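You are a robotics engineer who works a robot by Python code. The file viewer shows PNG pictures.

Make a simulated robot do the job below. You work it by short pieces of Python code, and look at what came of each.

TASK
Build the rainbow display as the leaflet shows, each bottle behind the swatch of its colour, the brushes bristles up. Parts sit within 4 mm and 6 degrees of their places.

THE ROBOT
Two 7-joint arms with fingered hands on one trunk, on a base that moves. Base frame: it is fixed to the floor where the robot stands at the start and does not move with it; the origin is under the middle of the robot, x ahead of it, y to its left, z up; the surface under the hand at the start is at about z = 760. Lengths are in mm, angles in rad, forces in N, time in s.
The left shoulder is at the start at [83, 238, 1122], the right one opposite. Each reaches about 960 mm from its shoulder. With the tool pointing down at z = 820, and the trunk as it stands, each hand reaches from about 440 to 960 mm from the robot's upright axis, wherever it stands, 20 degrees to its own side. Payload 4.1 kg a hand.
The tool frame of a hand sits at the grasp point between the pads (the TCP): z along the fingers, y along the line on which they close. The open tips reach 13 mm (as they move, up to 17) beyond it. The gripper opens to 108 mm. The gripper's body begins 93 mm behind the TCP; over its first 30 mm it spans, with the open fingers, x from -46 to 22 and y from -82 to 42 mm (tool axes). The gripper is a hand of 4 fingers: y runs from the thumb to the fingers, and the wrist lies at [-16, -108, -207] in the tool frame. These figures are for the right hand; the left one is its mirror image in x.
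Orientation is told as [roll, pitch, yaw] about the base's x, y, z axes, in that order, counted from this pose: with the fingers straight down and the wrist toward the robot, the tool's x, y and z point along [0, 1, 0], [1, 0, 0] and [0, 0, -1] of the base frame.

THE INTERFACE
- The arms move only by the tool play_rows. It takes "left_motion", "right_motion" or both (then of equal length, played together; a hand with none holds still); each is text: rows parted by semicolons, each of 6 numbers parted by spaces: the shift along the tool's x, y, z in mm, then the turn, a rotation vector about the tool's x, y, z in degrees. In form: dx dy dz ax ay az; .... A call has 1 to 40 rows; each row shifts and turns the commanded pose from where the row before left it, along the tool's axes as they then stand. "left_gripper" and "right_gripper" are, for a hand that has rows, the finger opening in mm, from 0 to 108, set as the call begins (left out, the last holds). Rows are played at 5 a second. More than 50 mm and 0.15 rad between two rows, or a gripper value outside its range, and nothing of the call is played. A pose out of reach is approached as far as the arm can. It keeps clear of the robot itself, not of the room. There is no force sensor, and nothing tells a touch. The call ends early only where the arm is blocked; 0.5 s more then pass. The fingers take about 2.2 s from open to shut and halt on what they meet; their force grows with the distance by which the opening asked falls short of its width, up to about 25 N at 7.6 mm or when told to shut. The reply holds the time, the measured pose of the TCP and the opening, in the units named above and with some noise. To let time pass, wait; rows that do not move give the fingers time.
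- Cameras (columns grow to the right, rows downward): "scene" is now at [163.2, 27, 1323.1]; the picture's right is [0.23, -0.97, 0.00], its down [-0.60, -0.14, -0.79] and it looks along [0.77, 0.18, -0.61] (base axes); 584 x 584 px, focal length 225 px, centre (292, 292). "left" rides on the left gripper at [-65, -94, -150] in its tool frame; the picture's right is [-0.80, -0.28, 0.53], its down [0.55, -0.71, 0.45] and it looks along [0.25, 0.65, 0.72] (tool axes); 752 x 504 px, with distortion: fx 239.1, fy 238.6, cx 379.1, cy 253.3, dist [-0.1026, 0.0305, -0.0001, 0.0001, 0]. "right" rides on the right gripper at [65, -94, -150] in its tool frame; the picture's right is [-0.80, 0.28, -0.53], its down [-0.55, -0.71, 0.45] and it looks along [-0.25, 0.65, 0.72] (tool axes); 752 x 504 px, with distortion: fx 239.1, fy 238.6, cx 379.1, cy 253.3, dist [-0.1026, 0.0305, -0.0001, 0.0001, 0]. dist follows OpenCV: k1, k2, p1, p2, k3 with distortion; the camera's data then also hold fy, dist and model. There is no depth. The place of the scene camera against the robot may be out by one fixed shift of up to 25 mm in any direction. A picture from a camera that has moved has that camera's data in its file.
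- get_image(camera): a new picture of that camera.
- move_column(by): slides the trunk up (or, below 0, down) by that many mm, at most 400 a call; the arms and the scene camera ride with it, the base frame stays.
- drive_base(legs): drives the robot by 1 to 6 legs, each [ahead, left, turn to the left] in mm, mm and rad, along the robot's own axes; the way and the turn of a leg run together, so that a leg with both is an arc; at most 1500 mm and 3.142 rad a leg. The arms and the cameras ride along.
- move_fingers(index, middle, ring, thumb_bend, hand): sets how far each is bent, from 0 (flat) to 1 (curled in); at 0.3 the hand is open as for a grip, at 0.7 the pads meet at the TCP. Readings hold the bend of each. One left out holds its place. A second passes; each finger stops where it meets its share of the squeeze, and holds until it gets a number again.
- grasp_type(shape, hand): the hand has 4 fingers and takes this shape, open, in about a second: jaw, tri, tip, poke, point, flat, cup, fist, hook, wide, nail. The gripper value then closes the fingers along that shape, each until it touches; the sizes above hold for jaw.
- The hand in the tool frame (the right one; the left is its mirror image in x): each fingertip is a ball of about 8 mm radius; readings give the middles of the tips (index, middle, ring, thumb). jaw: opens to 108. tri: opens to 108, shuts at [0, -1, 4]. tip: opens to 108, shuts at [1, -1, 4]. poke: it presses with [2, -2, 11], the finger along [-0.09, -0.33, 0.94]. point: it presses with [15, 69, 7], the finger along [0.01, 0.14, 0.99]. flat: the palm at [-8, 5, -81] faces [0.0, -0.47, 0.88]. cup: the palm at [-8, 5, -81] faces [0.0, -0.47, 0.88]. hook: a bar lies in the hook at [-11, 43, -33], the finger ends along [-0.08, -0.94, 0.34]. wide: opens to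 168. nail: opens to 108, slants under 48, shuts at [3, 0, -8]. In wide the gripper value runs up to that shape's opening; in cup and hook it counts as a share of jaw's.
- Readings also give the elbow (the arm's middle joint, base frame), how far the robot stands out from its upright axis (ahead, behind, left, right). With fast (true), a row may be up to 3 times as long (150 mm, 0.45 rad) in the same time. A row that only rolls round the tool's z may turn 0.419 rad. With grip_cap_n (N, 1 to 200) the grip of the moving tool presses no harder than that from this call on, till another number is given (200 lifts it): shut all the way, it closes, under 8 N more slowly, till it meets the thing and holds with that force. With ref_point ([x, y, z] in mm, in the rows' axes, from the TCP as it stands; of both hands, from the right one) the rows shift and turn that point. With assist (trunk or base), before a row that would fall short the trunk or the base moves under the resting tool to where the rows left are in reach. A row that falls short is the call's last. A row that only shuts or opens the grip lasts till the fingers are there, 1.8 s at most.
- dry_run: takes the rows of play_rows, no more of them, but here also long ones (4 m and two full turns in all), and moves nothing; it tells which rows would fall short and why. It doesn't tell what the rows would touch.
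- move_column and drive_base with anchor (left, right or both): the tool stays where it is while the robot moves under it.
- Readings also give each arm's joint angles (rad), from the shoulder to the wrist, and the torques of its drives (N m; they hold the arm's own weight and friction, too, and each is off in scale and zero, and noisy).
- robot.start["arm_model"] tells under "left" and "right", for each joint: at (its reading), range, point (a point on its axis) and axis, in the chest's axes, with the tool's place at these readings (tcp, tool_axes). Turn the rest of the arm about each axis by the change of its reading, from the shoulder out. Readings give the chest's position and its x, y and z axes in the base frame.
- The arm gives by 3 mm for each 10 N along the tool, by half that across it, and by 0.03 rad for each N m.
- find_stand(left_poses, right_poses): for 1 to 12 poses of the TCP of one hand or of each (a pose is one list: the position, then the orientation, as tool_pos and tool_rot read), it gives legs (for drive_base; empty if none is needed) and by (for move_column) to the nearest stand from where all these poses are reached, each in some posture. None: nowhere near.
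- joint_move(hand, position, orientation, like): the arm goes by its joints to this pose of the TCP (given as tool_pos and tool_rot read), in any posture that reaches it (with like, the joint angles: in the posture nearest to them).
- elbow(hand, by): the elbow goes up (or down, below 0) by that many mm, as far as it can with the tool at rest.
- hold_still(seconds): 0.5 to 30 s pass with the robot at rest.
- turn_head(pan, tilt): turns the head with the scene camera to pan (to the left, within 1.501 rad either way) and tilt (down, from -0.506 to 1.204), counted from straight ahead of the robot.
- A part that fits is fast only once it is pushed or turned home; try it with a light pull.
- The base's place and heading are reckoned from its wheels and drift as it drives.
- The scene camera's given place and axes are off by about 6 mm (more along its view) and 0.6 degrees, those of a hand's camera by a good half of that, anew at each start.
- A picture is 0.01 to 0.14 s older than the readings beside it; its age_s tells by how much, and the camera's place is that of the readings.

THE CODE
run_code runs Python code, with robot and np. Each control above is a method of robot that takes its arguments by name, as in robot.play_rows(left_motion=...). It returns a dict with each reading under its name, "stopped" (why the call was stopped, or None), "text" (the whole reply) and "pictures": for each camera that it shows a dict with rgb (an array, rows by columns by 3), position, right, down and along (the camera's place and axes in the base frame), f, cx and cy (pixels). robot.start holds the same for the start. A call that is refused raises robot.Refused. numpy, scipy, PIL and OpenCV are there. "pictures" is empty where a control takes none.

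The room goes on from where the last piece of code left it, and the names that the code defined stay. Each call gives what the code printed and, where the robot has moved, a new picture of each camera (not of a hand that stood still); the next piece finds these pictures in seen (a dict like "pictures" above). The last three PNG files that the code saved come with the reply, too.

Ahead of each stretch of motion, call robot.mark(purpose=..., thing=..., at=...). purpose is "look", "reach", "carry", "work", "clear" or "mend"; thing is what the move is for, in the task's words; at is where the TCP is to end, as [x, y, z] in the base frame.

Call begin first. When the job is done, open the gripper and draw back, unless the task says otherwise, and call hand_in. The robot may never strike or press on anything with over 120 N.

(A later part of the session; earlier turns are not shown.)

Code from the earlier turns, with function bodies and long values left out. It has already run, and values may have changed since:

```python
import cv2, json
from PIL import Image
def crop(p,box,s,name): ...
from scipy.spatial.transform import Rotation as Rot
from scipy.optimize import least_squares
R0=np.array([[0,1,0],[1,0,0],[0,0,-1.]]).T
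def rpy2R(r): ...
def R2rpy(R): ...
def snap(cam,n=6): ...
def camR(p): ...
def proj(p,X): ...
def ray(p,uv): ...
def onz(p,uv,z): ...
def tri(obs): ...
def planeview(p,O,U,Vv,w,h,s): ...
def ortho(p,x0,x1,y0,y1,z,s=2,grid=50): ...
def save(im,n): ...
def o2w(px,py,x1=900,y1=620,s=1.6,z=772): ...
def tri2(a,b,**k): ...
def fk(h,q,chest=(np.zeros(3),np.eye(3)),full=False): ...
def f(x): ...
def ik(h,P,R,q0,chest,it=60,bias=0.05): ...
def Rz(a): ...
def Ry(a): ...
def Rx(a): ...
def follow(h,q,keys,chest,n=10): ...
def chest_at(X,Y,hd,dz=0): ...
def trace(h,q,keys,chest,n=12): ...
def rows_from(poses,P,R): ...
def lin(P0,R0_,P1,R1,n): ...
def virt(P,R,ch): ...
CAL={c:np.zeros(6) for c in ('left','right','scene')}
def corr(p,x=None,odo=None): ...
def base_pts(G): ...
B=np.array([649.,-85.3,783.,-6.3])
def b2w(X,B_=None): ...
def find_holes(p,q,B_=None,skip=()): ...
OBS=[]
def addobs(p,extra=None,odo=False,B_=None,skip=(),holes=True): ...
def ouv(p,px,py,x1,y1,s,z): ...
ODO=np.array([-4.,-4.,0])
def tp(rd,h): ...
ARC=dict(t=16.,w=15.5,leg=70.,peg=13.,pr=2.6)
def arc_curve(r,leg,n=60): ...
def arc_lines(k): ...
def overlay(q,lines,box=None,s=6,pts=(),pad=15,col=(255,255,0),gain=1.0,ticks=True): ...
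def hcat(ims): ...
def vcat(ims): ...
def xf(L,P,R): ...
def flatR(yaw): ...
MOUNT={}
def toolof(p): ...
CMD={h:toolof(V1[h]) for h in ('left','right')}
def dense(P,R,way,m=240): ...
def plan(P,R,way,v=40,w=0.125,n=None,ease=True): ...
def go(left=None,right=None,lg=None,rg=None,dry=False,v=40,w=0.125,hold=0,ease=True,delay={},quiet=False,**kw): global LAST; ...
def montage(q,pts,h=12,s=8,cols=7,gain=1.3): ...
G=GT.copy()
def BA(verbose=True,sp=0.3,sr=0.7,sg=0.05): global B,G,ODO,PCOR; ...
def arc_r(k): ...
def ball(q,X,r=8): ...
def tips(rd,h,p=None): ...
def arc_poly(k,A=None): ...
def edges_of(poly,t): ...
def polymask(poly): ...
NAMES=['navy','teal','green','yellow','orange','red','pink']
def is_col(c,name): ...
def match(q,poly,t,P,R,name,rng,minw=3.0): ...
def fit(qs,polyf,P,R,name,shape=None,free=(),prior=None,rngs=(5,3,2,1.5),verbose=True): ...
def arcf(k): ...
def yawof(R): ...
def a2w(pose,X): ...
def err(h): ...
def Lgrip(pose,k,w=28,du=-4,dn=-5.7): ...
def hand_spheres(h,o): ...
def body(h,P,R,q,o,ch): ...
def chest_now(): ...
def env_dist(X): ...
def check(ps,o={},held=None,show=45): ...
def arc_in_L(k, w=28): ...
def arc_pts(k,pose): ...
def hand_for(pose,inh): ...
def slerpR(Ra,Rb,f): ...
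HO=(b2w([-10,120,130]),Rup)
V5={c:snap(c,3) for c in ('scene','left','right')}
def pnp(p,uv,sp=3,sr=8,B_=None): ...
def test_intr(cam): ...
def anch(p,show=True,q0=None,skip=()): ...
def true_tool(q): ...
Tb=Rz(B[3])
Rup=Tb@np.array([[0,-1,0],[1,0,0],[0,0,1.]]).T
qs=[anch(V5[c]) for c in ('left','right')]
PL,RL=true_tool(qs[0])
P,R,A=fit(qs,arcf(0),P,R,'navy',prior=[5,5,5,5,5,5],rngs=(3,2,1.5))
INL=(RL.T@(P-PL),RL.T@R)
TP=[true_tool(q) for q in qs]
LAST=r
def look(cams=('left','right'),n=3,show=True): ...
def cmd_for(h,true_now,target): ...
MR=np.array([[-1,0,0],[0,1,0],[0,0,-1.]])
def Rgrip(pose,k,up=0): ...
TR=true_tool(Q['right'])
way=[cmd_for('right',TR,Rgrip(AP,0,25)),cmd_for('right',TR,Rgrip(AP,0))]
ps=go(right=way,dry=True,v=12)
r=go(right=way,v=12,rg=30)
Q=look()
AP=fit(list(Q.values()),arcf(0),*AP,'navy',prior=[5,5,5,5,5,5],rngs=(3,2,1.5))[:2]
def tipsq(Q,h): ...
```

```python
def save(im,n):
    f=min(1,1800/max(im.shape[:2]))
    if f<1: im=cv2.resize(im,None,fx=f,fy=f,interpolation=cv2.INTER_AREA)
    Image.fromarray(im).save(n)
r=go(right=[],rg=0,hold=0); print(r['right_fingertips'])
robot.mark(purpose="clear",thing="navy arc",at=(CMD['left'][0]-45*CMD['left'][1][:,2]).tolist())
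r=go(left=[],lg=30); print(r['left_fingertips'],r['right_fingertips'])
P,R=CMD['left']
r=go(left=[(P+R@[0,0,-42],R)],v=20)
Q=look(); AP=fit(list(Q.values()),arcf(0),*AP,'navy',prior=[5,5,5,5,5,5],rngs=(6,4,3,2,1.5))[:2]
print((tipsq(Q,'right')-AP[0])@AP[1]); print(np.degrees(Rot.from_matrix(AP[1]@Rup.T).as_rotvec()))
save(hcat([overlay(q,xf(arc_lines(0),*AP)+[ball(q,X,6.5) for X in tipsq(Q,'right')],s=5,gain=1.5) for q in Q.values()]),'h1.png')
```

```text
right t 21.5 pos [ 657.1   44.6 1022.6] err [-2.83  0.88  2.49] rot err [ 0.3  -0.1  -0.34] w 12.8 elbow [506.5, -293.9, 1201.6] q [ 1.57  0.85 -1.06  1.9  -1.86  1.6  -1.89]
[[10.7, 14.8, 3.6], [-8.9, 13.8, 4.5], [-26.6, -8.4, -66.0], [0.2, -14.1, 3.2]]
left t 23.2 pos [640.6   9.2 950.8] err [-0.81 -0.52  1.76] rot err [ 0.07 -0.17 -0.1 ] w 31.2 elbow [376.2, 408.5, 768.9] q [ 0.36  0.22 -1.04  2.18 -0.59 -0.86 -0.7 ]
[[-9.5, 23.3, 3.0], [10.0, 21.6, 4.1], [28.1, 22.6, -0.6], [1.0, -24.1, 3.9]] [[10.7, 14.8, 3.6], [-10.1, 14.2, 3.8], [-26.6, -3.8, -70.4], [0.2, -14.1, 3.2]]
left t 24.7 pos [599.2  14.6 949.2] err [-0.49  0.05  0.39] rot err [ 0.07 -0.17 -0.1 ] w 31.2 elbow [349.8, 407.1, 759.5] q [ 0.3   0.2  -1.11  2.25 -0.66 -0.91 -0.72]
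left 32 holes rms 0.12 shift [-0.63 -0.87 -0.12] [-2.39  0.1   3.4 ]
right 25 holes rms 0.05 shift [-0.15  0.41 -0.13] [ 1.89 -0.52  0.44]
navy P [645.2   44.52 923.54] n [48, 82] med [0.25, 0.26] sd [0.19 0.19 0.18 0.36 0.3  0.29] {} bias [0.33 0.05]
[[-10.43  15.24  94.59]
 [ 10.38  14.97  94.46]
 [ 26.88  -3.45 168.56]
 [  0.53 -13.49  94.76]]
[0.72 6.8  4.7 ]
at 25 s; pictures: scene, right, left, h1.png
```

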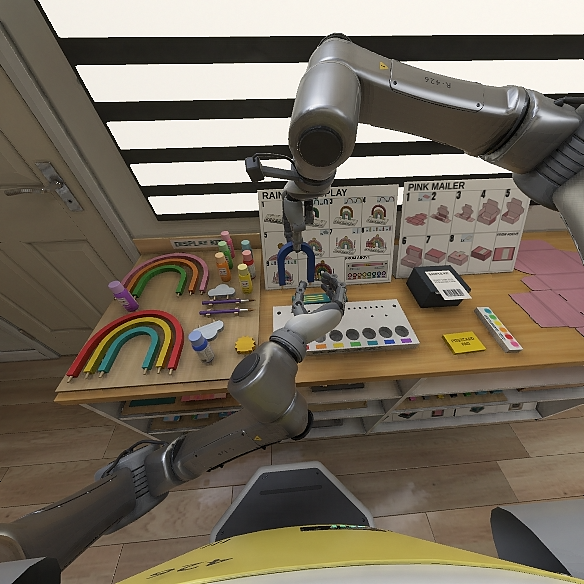

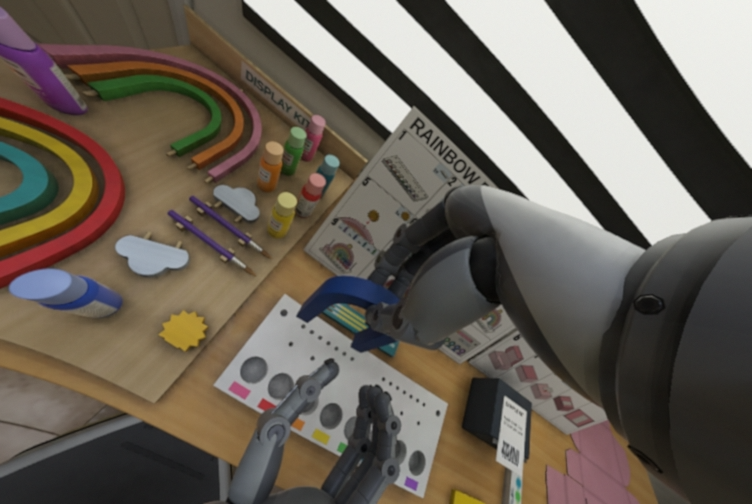

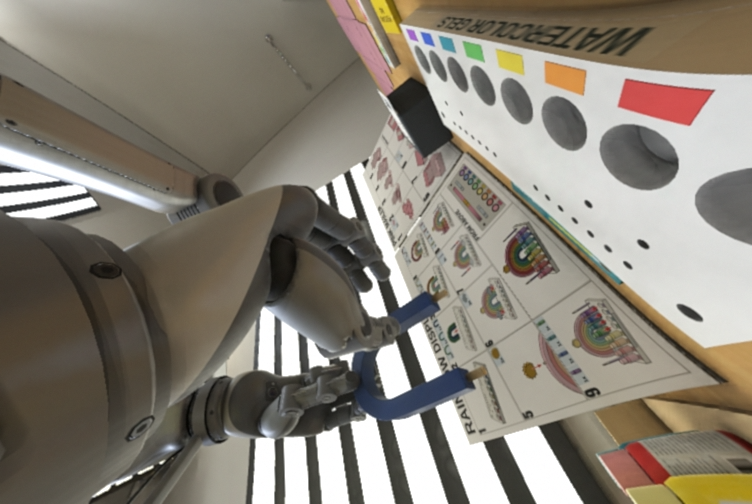

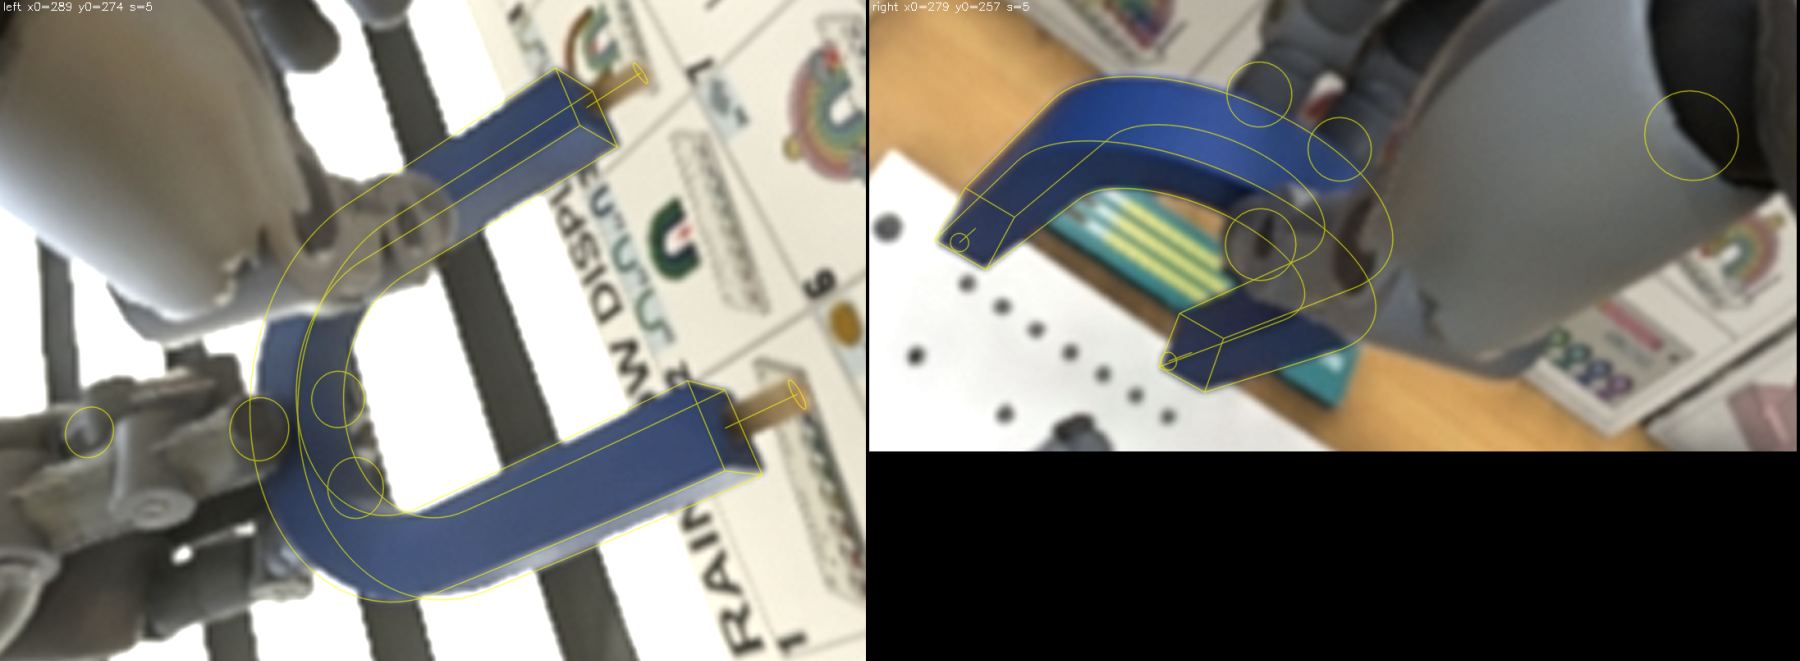

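```python
P,R,A=fit(list(Q.values()),arcf(0),*AP,'navy',prior=[5,5,5,5,5,5],rngs=(2,1.5,1.5),free=('leg','w','t'))
print(np.degrees(Rot.from_matrix(R@Rup.T).as_rotvec()))
def rel(a,b): return a[1].T@(b[0]-a[0]),a[1].T@b[1]
def mul(a,b): return a[0]+a[1]@b[0],a[1]@b[1]
INR=rel(true_tool(Q['right']),AP)
def target(h,inh,pose,Qh): return cmd_for(h,true_tool(Qh),hand_for(pose,inh))
def seat(z,dx=0,dy=0): return b2w([dx,dy,z]),Rup
way=[target('right',INR,(b2w([-5,35,118]),slerpR(AP[1],Rup,.7)),Q['right']),target('right',INR,seat(65,0,2),Q['right']),target('right',INR,seat(22),Q['right'])]
ps=go(right=way,dry=True,v=25); check(ps,{'right':16},('right',arc_pts(0,INR)))
print(Q['left']['dx'],list(Q['left']['uv']))
save(overlay(Q['left'],xf(arc_lines(0),*AP),s=10,box=(400,270,510,410),gain=1.2),'a.png')
```

```text
navy P [645.79  44.3  923.38] n [48, 80] med [0.24, 0.12] sd [0.19 0.16 0.24 0.31 0.26 0.26] {'leg': 61.5, 'w': 13.84, 't': 17.34} bias [-0.   -0.01]
[0.84 6.67 4.68]
10 rows: every row is in reach
clear(mm,row,part): {'held-table': (25, 9, 363), 'held-base': (7, 9, 363), 'hands': (35, 9, 1119)} {'right': (0.39, 'joint', 4, 'row', 8)} {'right': [1.33, 1.13, -1.18, 2.12, -2.14, 1.37, -1.82]}
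[-0.42 -0.97  0.2  -2.39  0.1   3.4 ] ['a0L', 'a1L', 'a2L', 'a3L', 'a4L', 'a5L', 'a6L', 'brL', 'c0L', 'c1L', 'a0R', 'a1R', 'a2R', 'a3R', 'a4R', 'a5R', 'a6R', 'brR', 'c0R', 'c1R', 'b1', 'b2', 's2', 'b3', 's3', 'b4', 's4', 'b5', 's5', 'b6', 's6', 'b7']
at 25 s; pictures: scene, a.png
```

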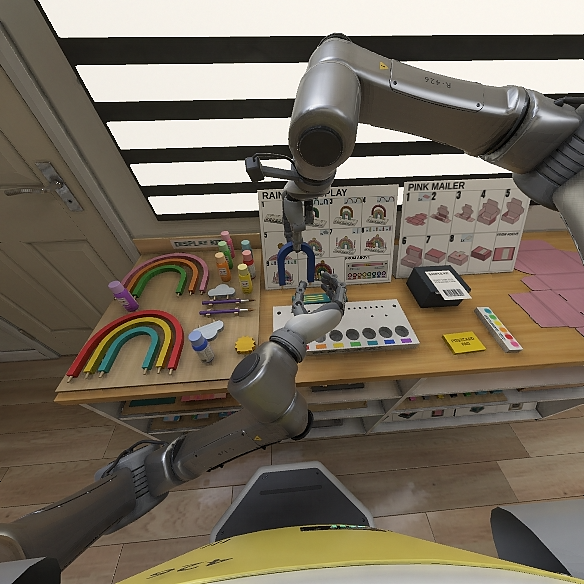

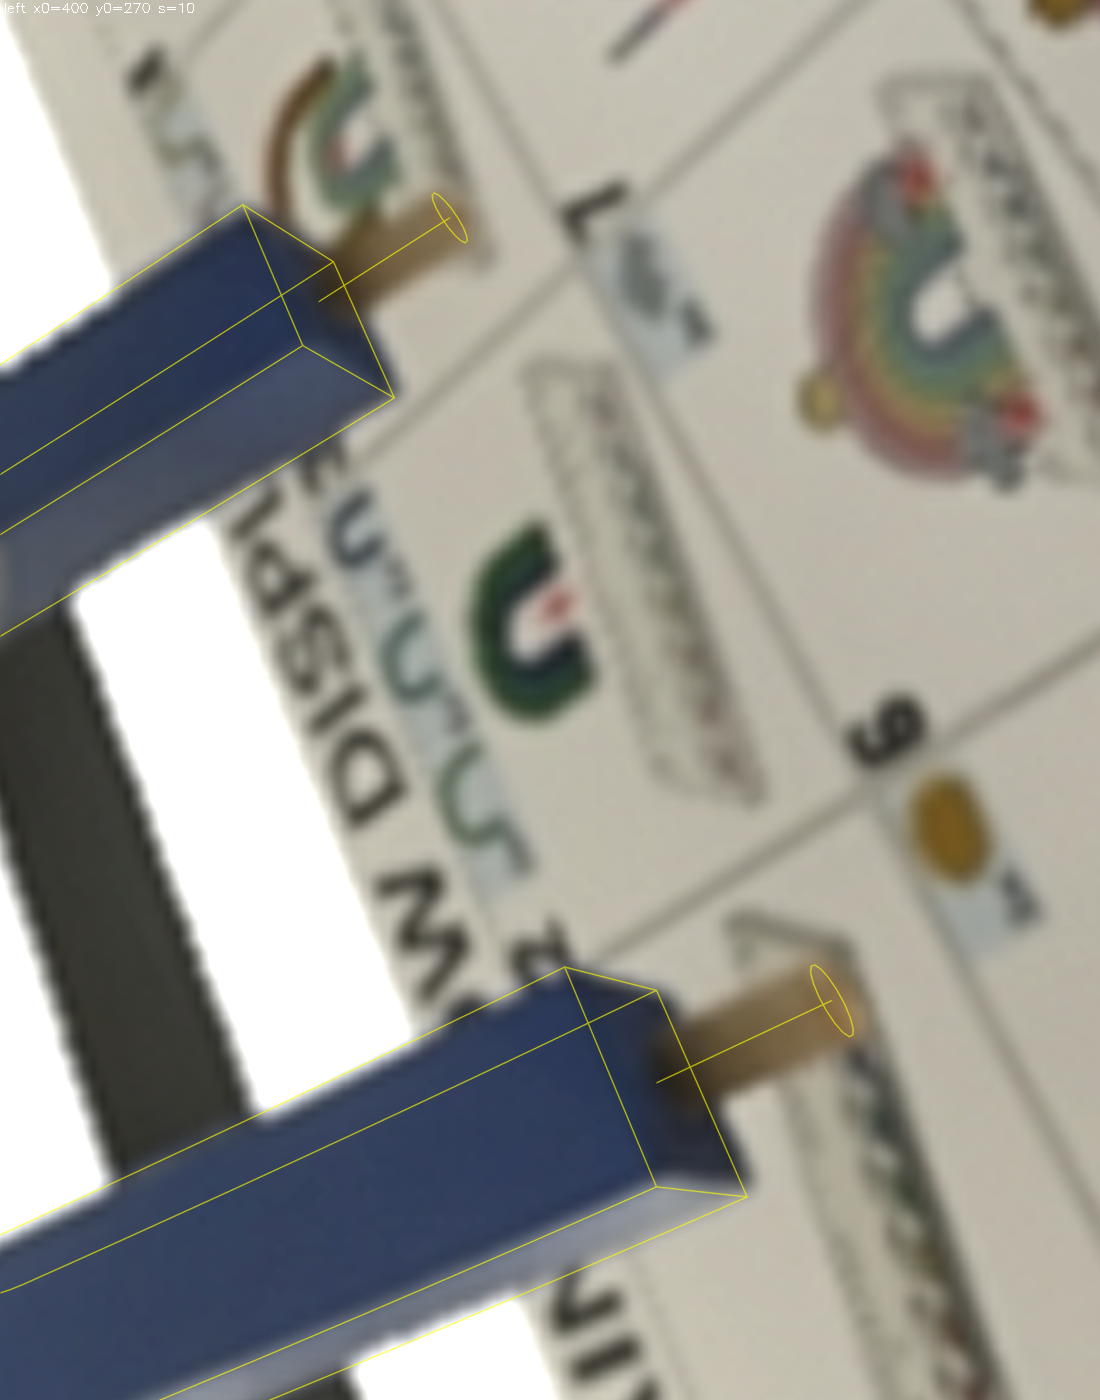

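```python
ARC.update(w=14.2,t=17.2,peg=15.,pr=3.)
AP=fit(list(Q.values()),arcf(0),*AP,'navy',prior=[5,5,5,5,5,5],rngs=(2,1.5))[:2]
INR=rel(true_tool(Q['right']),AP)
way=[target('right',INR,(b2w([-5,35,118]),slerpR(AP[1],Rup,.7)),Q['right']),target('right',INR,seat(65,0,2),Q['right']),target('right',INR,seat(22),Q['right'])]
robot.mark(purpose="carry",thing="navy arc",at=b2w([0,0,99]).tolist())
r=go(right=way,v=25); print(r['right_fingertips'])
def w2b(X): return (np.asarray(X)-B[:3])@Rz(B[3])
def circ(X,r,n=25): a=np.linspace(0,2*np.pi,n); return X+r*np.c_[np.cos(a),np.sin(a),0*a]
def pegreport(k,AP):
    t=[w2b(a2w(AP,[s*arc_r(k),0,-ARC['peg']]))-[0,-s*arc_r(k),0] for s in (-1,1)]
    print('peg tips vs holes (ahead,left,up): L',t[0],'R',t[1],'tilt deg',np.degrees(Rz(B[3]).T@Rot.from_matrix(AP[1]@Rup.T).as_rotvec())); return t
def pegview(k,AP,Q,name='p.png',s=12,h=20,gain=1.2):
    rows=[]
    for q in Q.values():
        ims=[]
        for sg in (-1,1):
            X=a2w(AP,[sg*arc_r(k),0,-ARC['peg']]); c=proj(q,X); f=s if q['cam']!='scene' else 2*s; hh=h if q['cam']!='scene' else h//2
            if np.abs(c).max()>2000: continue
            ims.append(overlay(q,xf(arc_lines(k),*AP)+[circ(b2w([0,-sg*arc_r(k),0]),3.2)],box=(int(c[0]-hh),int(c[1]-hh),int(c[0])+hh,int(c[1])+hh),s=f,gain=gain))
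        rows.append(vcat(ims))
    save(hcat(rows),name)
Q=look(('left','right','scene'))
pred=mul(true_tool(Q['right']),INR); pegreport(0,pred)
AP=fit([Q['left'],Q['right']],arcf(0),*pred,'navy',prior=[5,5,5,5,5,5],rngs=(4,3,2,1.5))[:2]; pegreport(0,AP)
pegview(0,AP,Q)
```

```text
navy P [645.68  44.38 923.36] n [49, 82] med [0.31, 0.09] sd [0.17 0.13 0.15 0.26 0.24 0.26] {} bias [0.12 0.09]
right t 27.2 pos [648.  -77.9 910.2] err [-1.35 -1.07  1.55] rot err [ 0.19  0.08 -0.16] w 12.8 elbow [422.4, -393.3, 1146.5] q [ 1.28  1.12 -1.11  2.14 -2.14  1.41 -1.83]
[[10.7, 14.8, 3.6], [-8.3, 14.2, 3.2], [-26.6, -3.8, -70.4], [-0.4, -14.3, 1.4]]
left 32 holes rms 0.14 shift [ 0.53 -0.13  0.04] [-1.57 -1.22  2.47]
right 21 holes rms 0.06 shift [ 1.5  -0.66 -0.29] [ 0.19  0.1  -0.47]
scene 12 holes rms 0.06 shift [-0.11 -0.03 -0.06] [-0.16 -0.2   0.26]
peg tips vs holes (ahead,left,up): L [-0.25 -0.78  6.7 ] R [-0.09 -0.78  6.84] tilt deg [-0.12  0.31  0.13]
navy P [645.76 -76.76 810.71] n [121, 57] med [0.13, 0.16] sd [0.24 0.24 0.15 0.34 0.27 0.24] {} bias [0.15 0.05]
peg tips vs holes (ahead,left,up): L [-1.95  0.4   6.78] R [-0.27  0.42  6.25] tilt deg [0.44 0.82 1.42]
at 27 s; pictures: scene, right, p.png
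```

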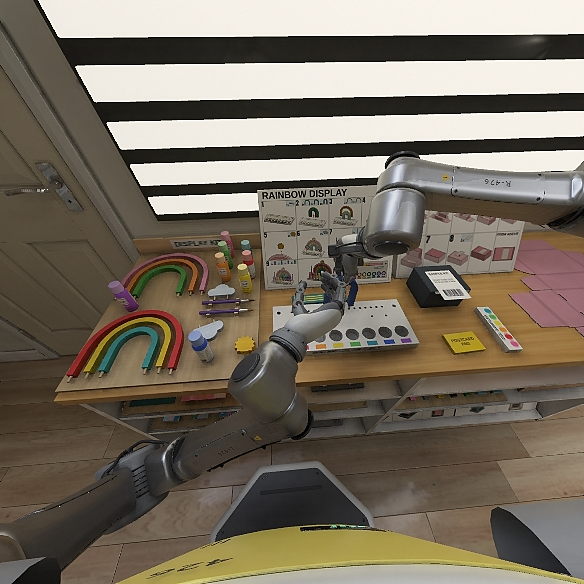

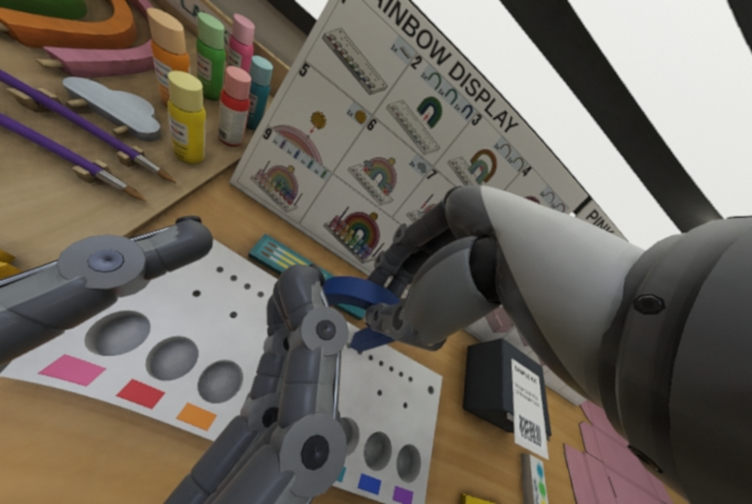

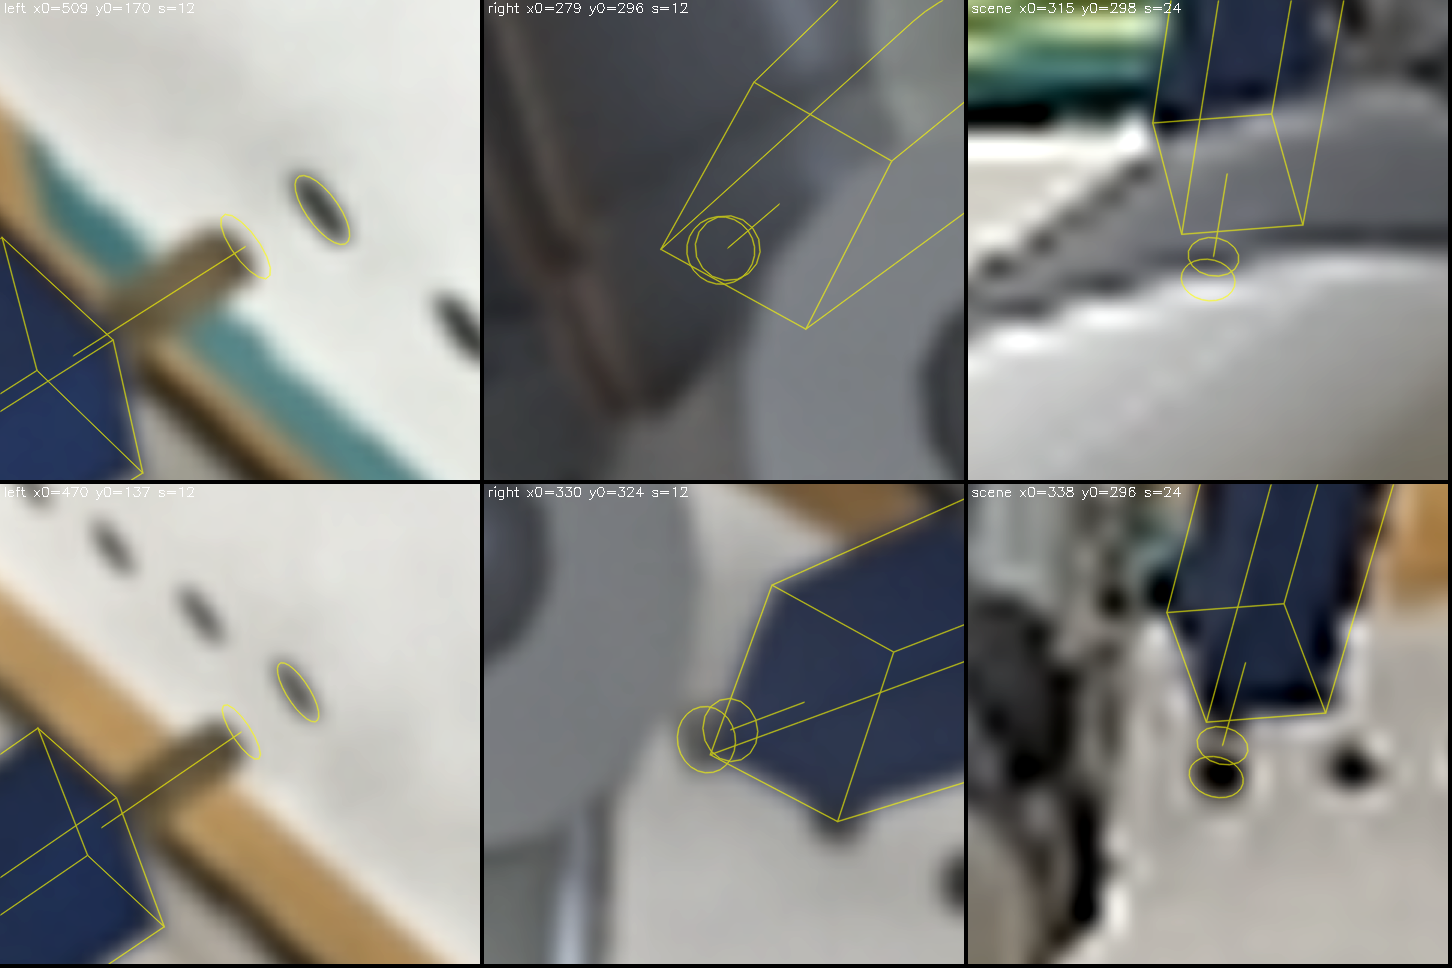

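```python
HIST=[Q]
def matchview(q,k,AP,name=None,s=6,gain=1.4,rng=1.5,poly=None,t=None):
    I,m,n,cr=match(q,arc_poly(k) if poly is None else poly,t or ARC['t'],*AP,name or NAMES[k],rng)
    lines=xf(arc_lines(k),*AP); a=np.vstack([proj(q,l) for l in lines]); H,W=q['rgb'].shape[:2]
    box=(int(max(0,a[:,0].min()-8)),int(max(0,a[:,1].min()-8)),int(min(W,a[:,0].max()+8)),int(min(H,a[:,1].max()+8)))
    im=overlay(q,lines,box=box,s=s,gain=gain)
    for p_ in m: cv2.circle(im,tuple(np.round((p_-box[:2])*s).astype(int).tolist()),2,(255,0,0),-1)
    return im
save(hcat([matchview(Q['left'],0,AP,s=8),vcat([matchview(Q['right'],0,AP,s=8),matchview(Q['right'],0,pred,s=8)])]),'a.png')
a=fit([Q['left']],arcf(0),*pred,'navy',prior=[5,5,5,5,5,5],rngs=(4,3,2,1.5))[:2]; pegreport(0,a)
```

```text
navy P [645.32 -76.34 810.75] n [122] med [0.11] sd [0.6  0.65 0.14 0.56 0.5  0.41] {} bias [0.19]
peg tips vs holes (ahead,left,up): L [-2.45  0.73  6.74] R [-0.65  0.76  6.36] tilt deg [0.32 0.64 1.52]
at 27 s; pictures: a.png
```

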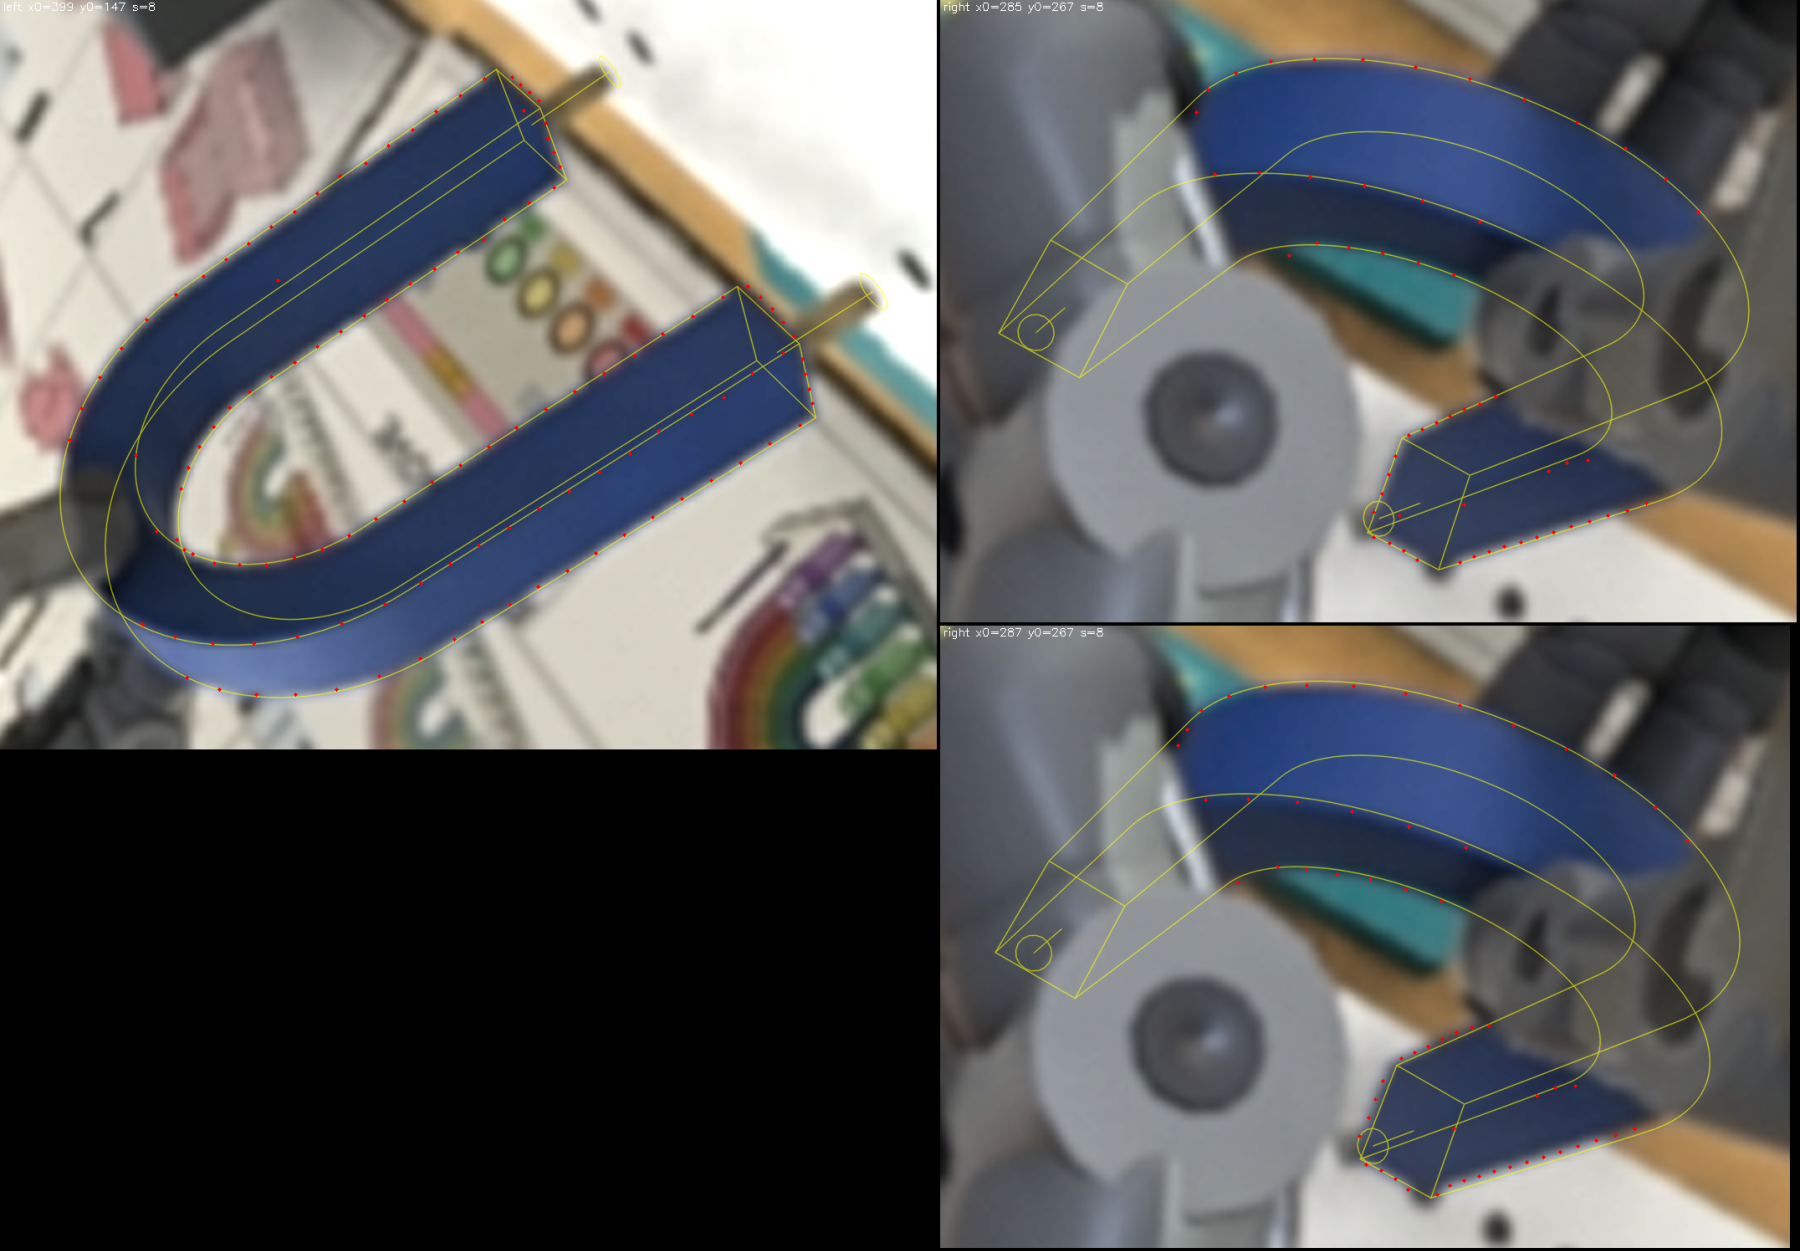

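```python
def arc_move(h,AP,Qh,pose):
    inh=rel(true_tool(Qh),AP); return cmd_for(h,true_tool(Qh),hand_for(pose,inh))
r=go(right=[arc_move('right',AP,Q['right'],seat(17))],v=4); print(r['right_joint torques'])
Q=look(); HIST.append(Q)
AP=fit([Q['left'],Q['right']],arcf(0),*seat(17),'navy',prior=[5,5,5,5,5,5],rngs=(4,3,2,1.5))[:2]; pegreport(0,AP)
pegview(0,AP,Q)
```

```text
right t 28.3 pos [646.9 -74.8 905.3] err [-1.99  1.54  1.14] rot err [ 0.4   0.01 -0.18] w 12.8 elbow [429.0, -391.4, 1145.2] q [ 1.28  1.11 -1.12  2.15 -2.18  1.44 -1.79]
[21.83, 6.32, 10.73, 0.34, -0.02, -0.33, -0.1]
left 30 holes rms 0.13 shift [ 0.41 -0.13  0.03] [-1.46 -1.38  2.5 ]
right 19 holes rms 0.06 shift [ 2.01  0.49 -0.27] [-0.57 -0.6   2.04]
navy P [647.32 -75.97 806.07] n [119, 31] med [0.11, 0.25] sd [0.39 0.39 0.14 0.42 0.38 0.3 ] {} bias [0.14 0.09]
peg tips vs holes (ahead,left,up): L [0.7  1.26 1.86] R [0.58 1.26 1.88] tilt deg [-0.02 -0.27 -0.11]
at 28 s; pictures: scene, right, p.png
```

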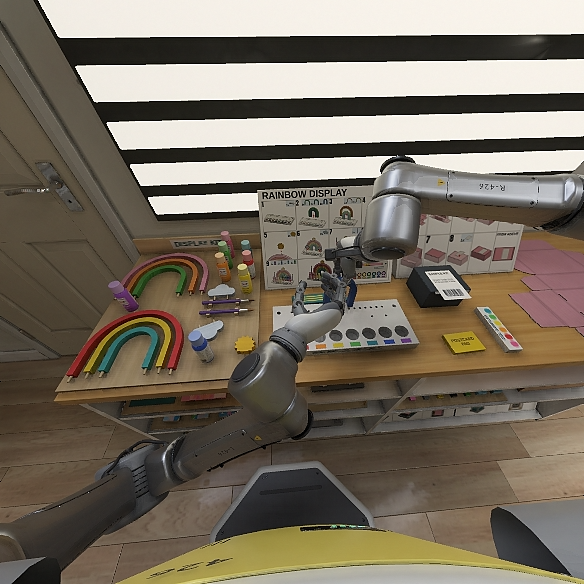

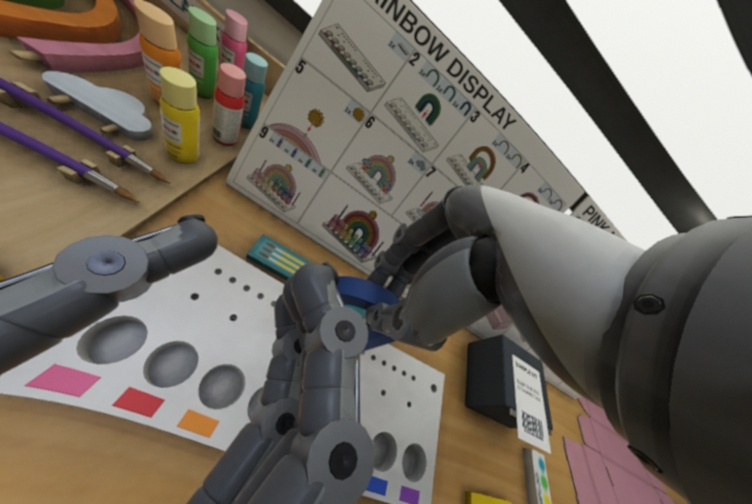

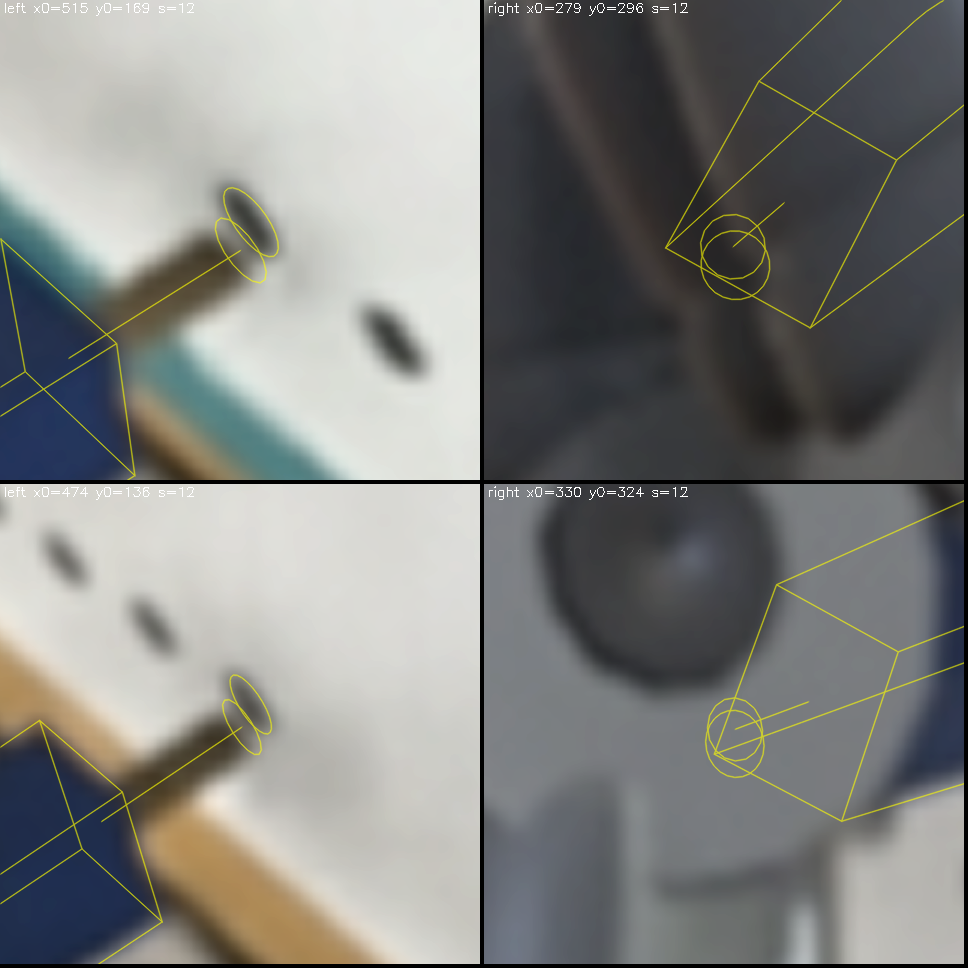

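```python
P,R=CMD['right']; d=Tb@[-0.6,-1.3,0]
robot.mark(purpose="work",thing="navy arc",at=b2w([0,0,99]).tolist())
r=go(right=[(P+d+[0,0,-.7],R),(P+d+[0,0,-5],R)],v=1.5,ease=False); print(r['right_joint torques'])
Q=look(); HIST.append(Q)
AP=fit([Q['left'],Q['right']],arcf(0),*seat(13),'navy',prior=[5,5,5,5,5,5],rngs=(4,3,2,1.5))[:2]; pegreport(0,AP)
pegview(0,AP,{'left':Q['left']})
```

```text
right t 29.6 pos [645.3 -77.4 901. ] err [-2.84  0.16  1.84] rot err [ 0.4   0.01 -0.18] w 12.8 elbow [429.7, -392.8, 1144.1] q [ 1.27  1.11 -1.12  2.15 -2.19  1.43 -1.79]
[21.25, 6.95, 10.57, 1.88, -0.02, -0.42, 0.08]
left 30 holes rms 0.13 shift [ 0.48 -0.07 -0.02] [-1.61 -1.43  2.52]
right 20 holes rms 0.06 shift [1.16 1.56 0.77] [-0.97  0.95  1.12]
navy P [647.33 -77.74 800.98] n [121, 25] med [0.12, 0.2] sd [0.37 0.38 0.14 0.41 0.35 0.32] {} bias [0.1  0.12]
peg tips vs holes (ahead,left,up): L [ 0.83 -0.5  -3.25] R [ 0.76 -0.5  -3.2 ] tilt deg [-0.04 -0.07 -0.06]
at 30 s; pictures: scene, right, p.png
```

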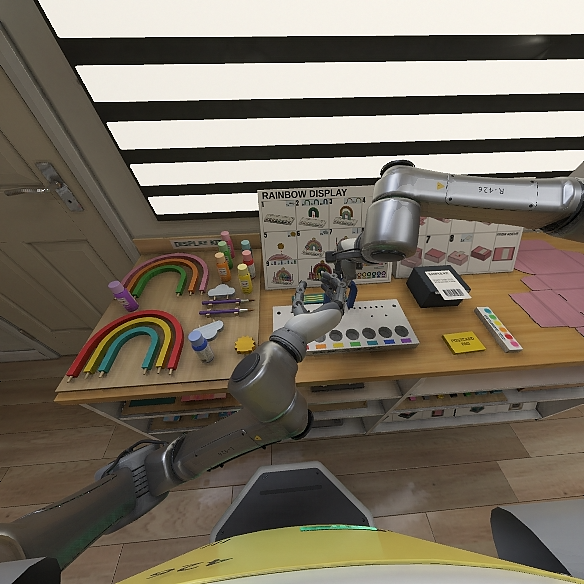

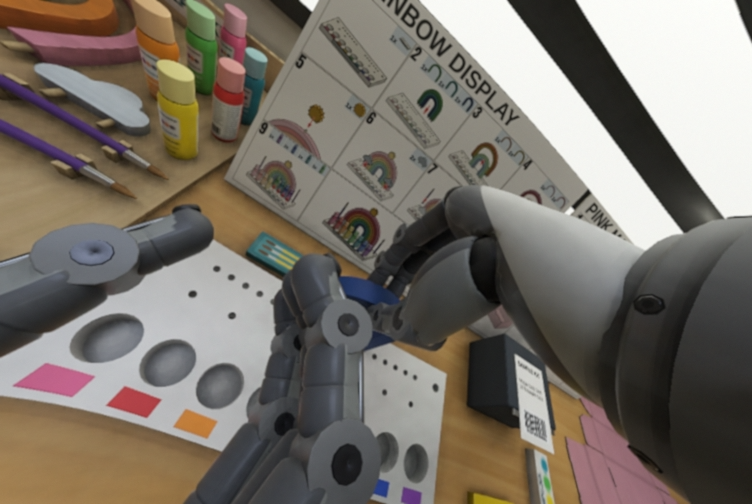

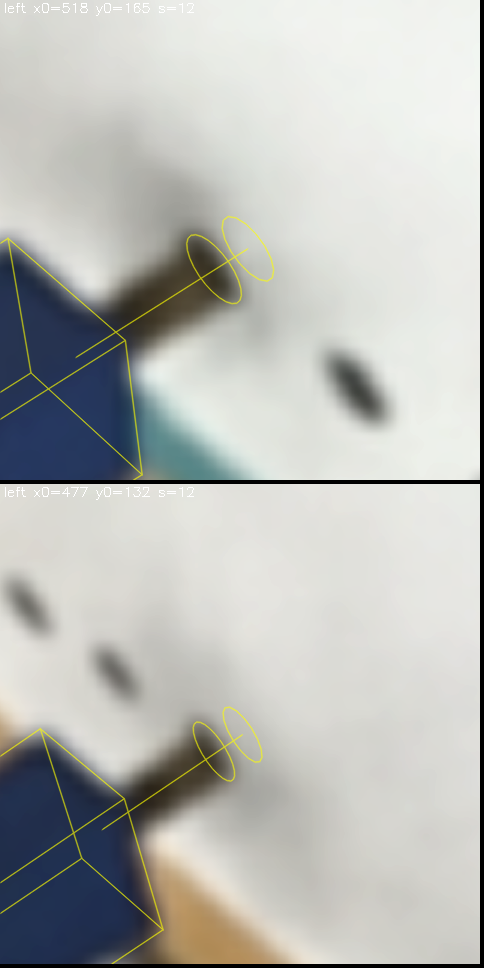

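```python
P,R=CMD['right']
r=go(right=[(P+[0,0,-14.8],R)],v=3,ease=False); print(r['right_joint torques'],r['right_fingertips'])
Q=look(); HIST.append(Q)
AP=fit([Q['left'],Q['right']],arcf(0),*seat(2),'navy',prior=[5,5,5,5,5,5],rngs=(5,3,2,1.5))[:2]; pegreport(0,AP)
pegview(0,AP,{'left':Q['left']},h=25)
```

```text
right t 31.1 pos [646.7 -76.7 889. ] err [-1.44  0.86  4.64] rot err [ 0.31 -0.21 -0.18] w 12.9 elbow [425.5, -388.5, 1135.3] q [ 1.25  1.1  -1.13  2.15 -2.22  1.42 -1.78]
[17.61, 6.75, 7.34, 1.31, 0.33, -0.52, 0.06] [[8.6, 14.4, 3.7], [-8.3, 14.2, 3.2], [-26.6, -3.8, -70.4], [-0.4, -14.3, 1.4]]
left 28 holes rms 0.12 shift [ 0.41 -0.07  0.05] [-1.65 -1.63  2.57]
right 16 holes rms 0.06 shift [0.43 0.68 0.58] [-1.69  0.75 -0.8 ]
navy P [646.9  -76.71 789.65] n [118, 4] med [0.1, 0.13] sd [0.44 0.49 0.17 0.36 0.4  0.38] {} bias [ 0.14 -1.  ]
peg tips vs holes (ahead,left,up): L [  0.33   0.46 -14.6 ] R [  0.17   0.46 -14.5 ] tilt deg [-0.08 -0.09 -0.13]
at 31 s; pictures: scene, right, p.png
```

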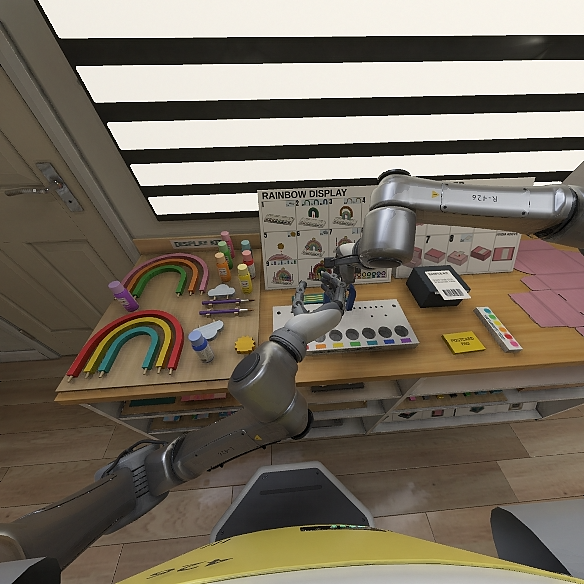

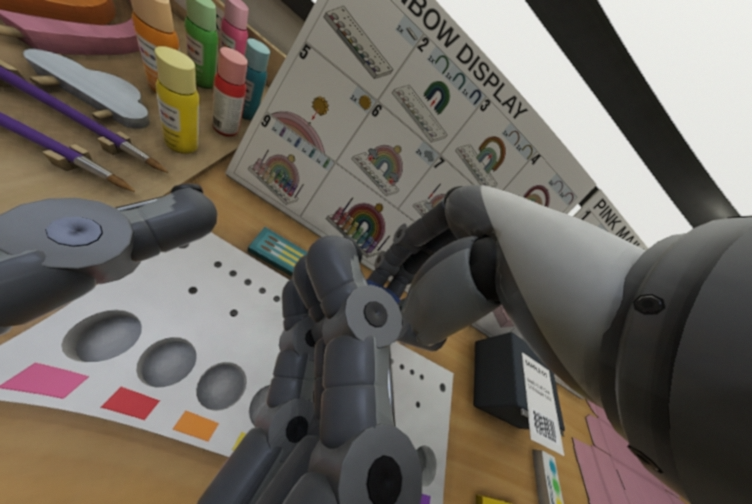

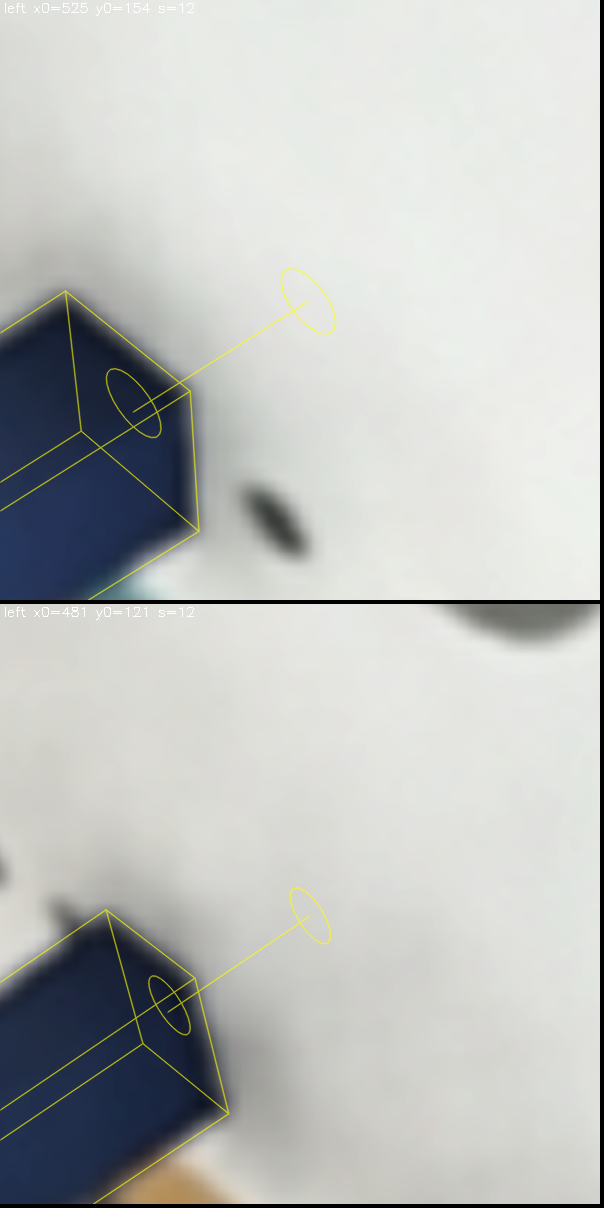

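```python
P,R=CMD['right']
r=go(right=[(P+[0,0,4.3],R)],v=2.2,ease=False); print(r['right_joint torques'],r['right_fingertips'])
Q=look(); HIST.append(Q)
AP=fit([Q['left']],arcf(0),*seat(1),'navy',prior=[5,5,5,5,5,5],rngs=(3,2,1.5))[:2]; pegreport(0,AP)
```

```text
right t 32.0 pos [647.9 -76.2 890.2] err [-0.24  1.36  1.54] rot err [ 0.33 -0.04 -0.18] w 12.8 elbow [426.6, -390.3, 1136.5] q [ 1.25  1.1  -1.13  2.15 -2.22  1.43 -1.78]
[22.3, 7.2, 10.81, 1.37, -0.22, -0.31, 0.05] [[8.6, 14.4, 3.7], [-8.3, 14.2, 3.2], [-26.6, -3.8, -70.4], [-0.4, -14.3, 1.4]]
left 28 holes rms 0.12 shift [ 0.52 -0.04 -0.08] [-1.7  -1.55  2.49]
right 16 holes rms 0.06 shift [1.3  0.13 0.39] [-2.24  0.9   1.84]
navy P [646.84 -77.01 790.03] n [120] med [0.1] sd [0.45 0.49 0.17 0.37 0.4  0.38] {} bias [0.17]
peg tips vs holes (ahead,left,up): L [  0.37   0.04 -14.46] R [  0.06   0.04 -13.87] tilt deg [-0.5  -0.03 -0.26]
at 32 s; pictures: scene
```

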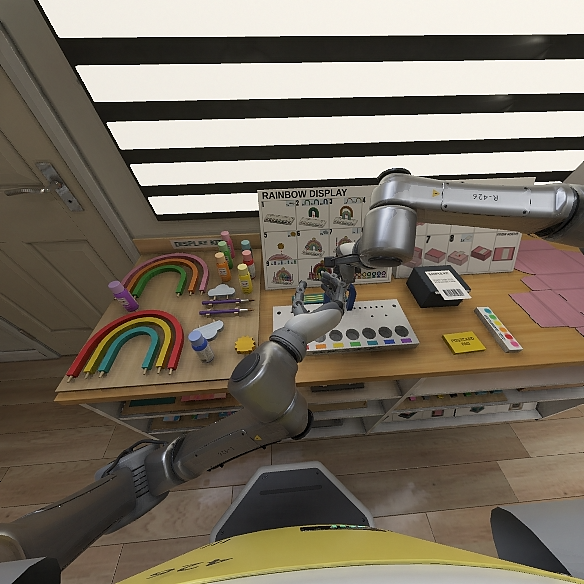

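```python
P,R=CMD['right']
r=go(right=[(P+[0,0,2.0],R)],v=2.2,ease=False); print(r['right_joint torques'],r['right_fingertips'])
Q=look(); HIST.append(Q)
AP=fit([Q['left']],arcf(0),*seat(1.5),'navy',prior=[5,5,5,5,5,5],rngs=(3,2,1.5))[:2]; pegreport(0,AP)
pegview(0,AP,{'left':Q['left']},h=25)
```

```text
right t 32.7 pos [647.6 -76.9 891.4] err [-0.54  0.66  0.74] rot err [ 0.33 -0.04 -0.18] w 12.8 elbow [427.9, -391.5, 1135.0] q [ 1.26  1.1  -1.13  2.15 -2.21  1.43 -1.78]
[21.49, 6.15, 10.36, 1.27, -0.15, -0.38, -0.01] [[8.6, 14.4, 3.7], [-8.3, 14.2, 3.2], [-26.6, -3.8, -70.4], [-0.4, -14.3, 1.4]]
left 28 holes rms 0.13 shift [ 0.48 -0.04  0.02] [-1.61 -1.58  2.45]
right 19 holes rms 0.60 shift [ 1.79  0.48 -0.12] [-1.75  0.3   0.89]
navy P [646.44 -77.34 792.12] n [120] med [0.13] sd [0.48 0.54 0.17 0.43 0.44 0.41] {} bias [0.17]
peg tips vs holes (ahead,left,up): L [ -0.    -0.28 -12.26] R [ -0.24  -0.28 -11.89] tilt deg [-0.32 -0.11 -0.2 ]
at 33 s; pictures: scene, p.png
```

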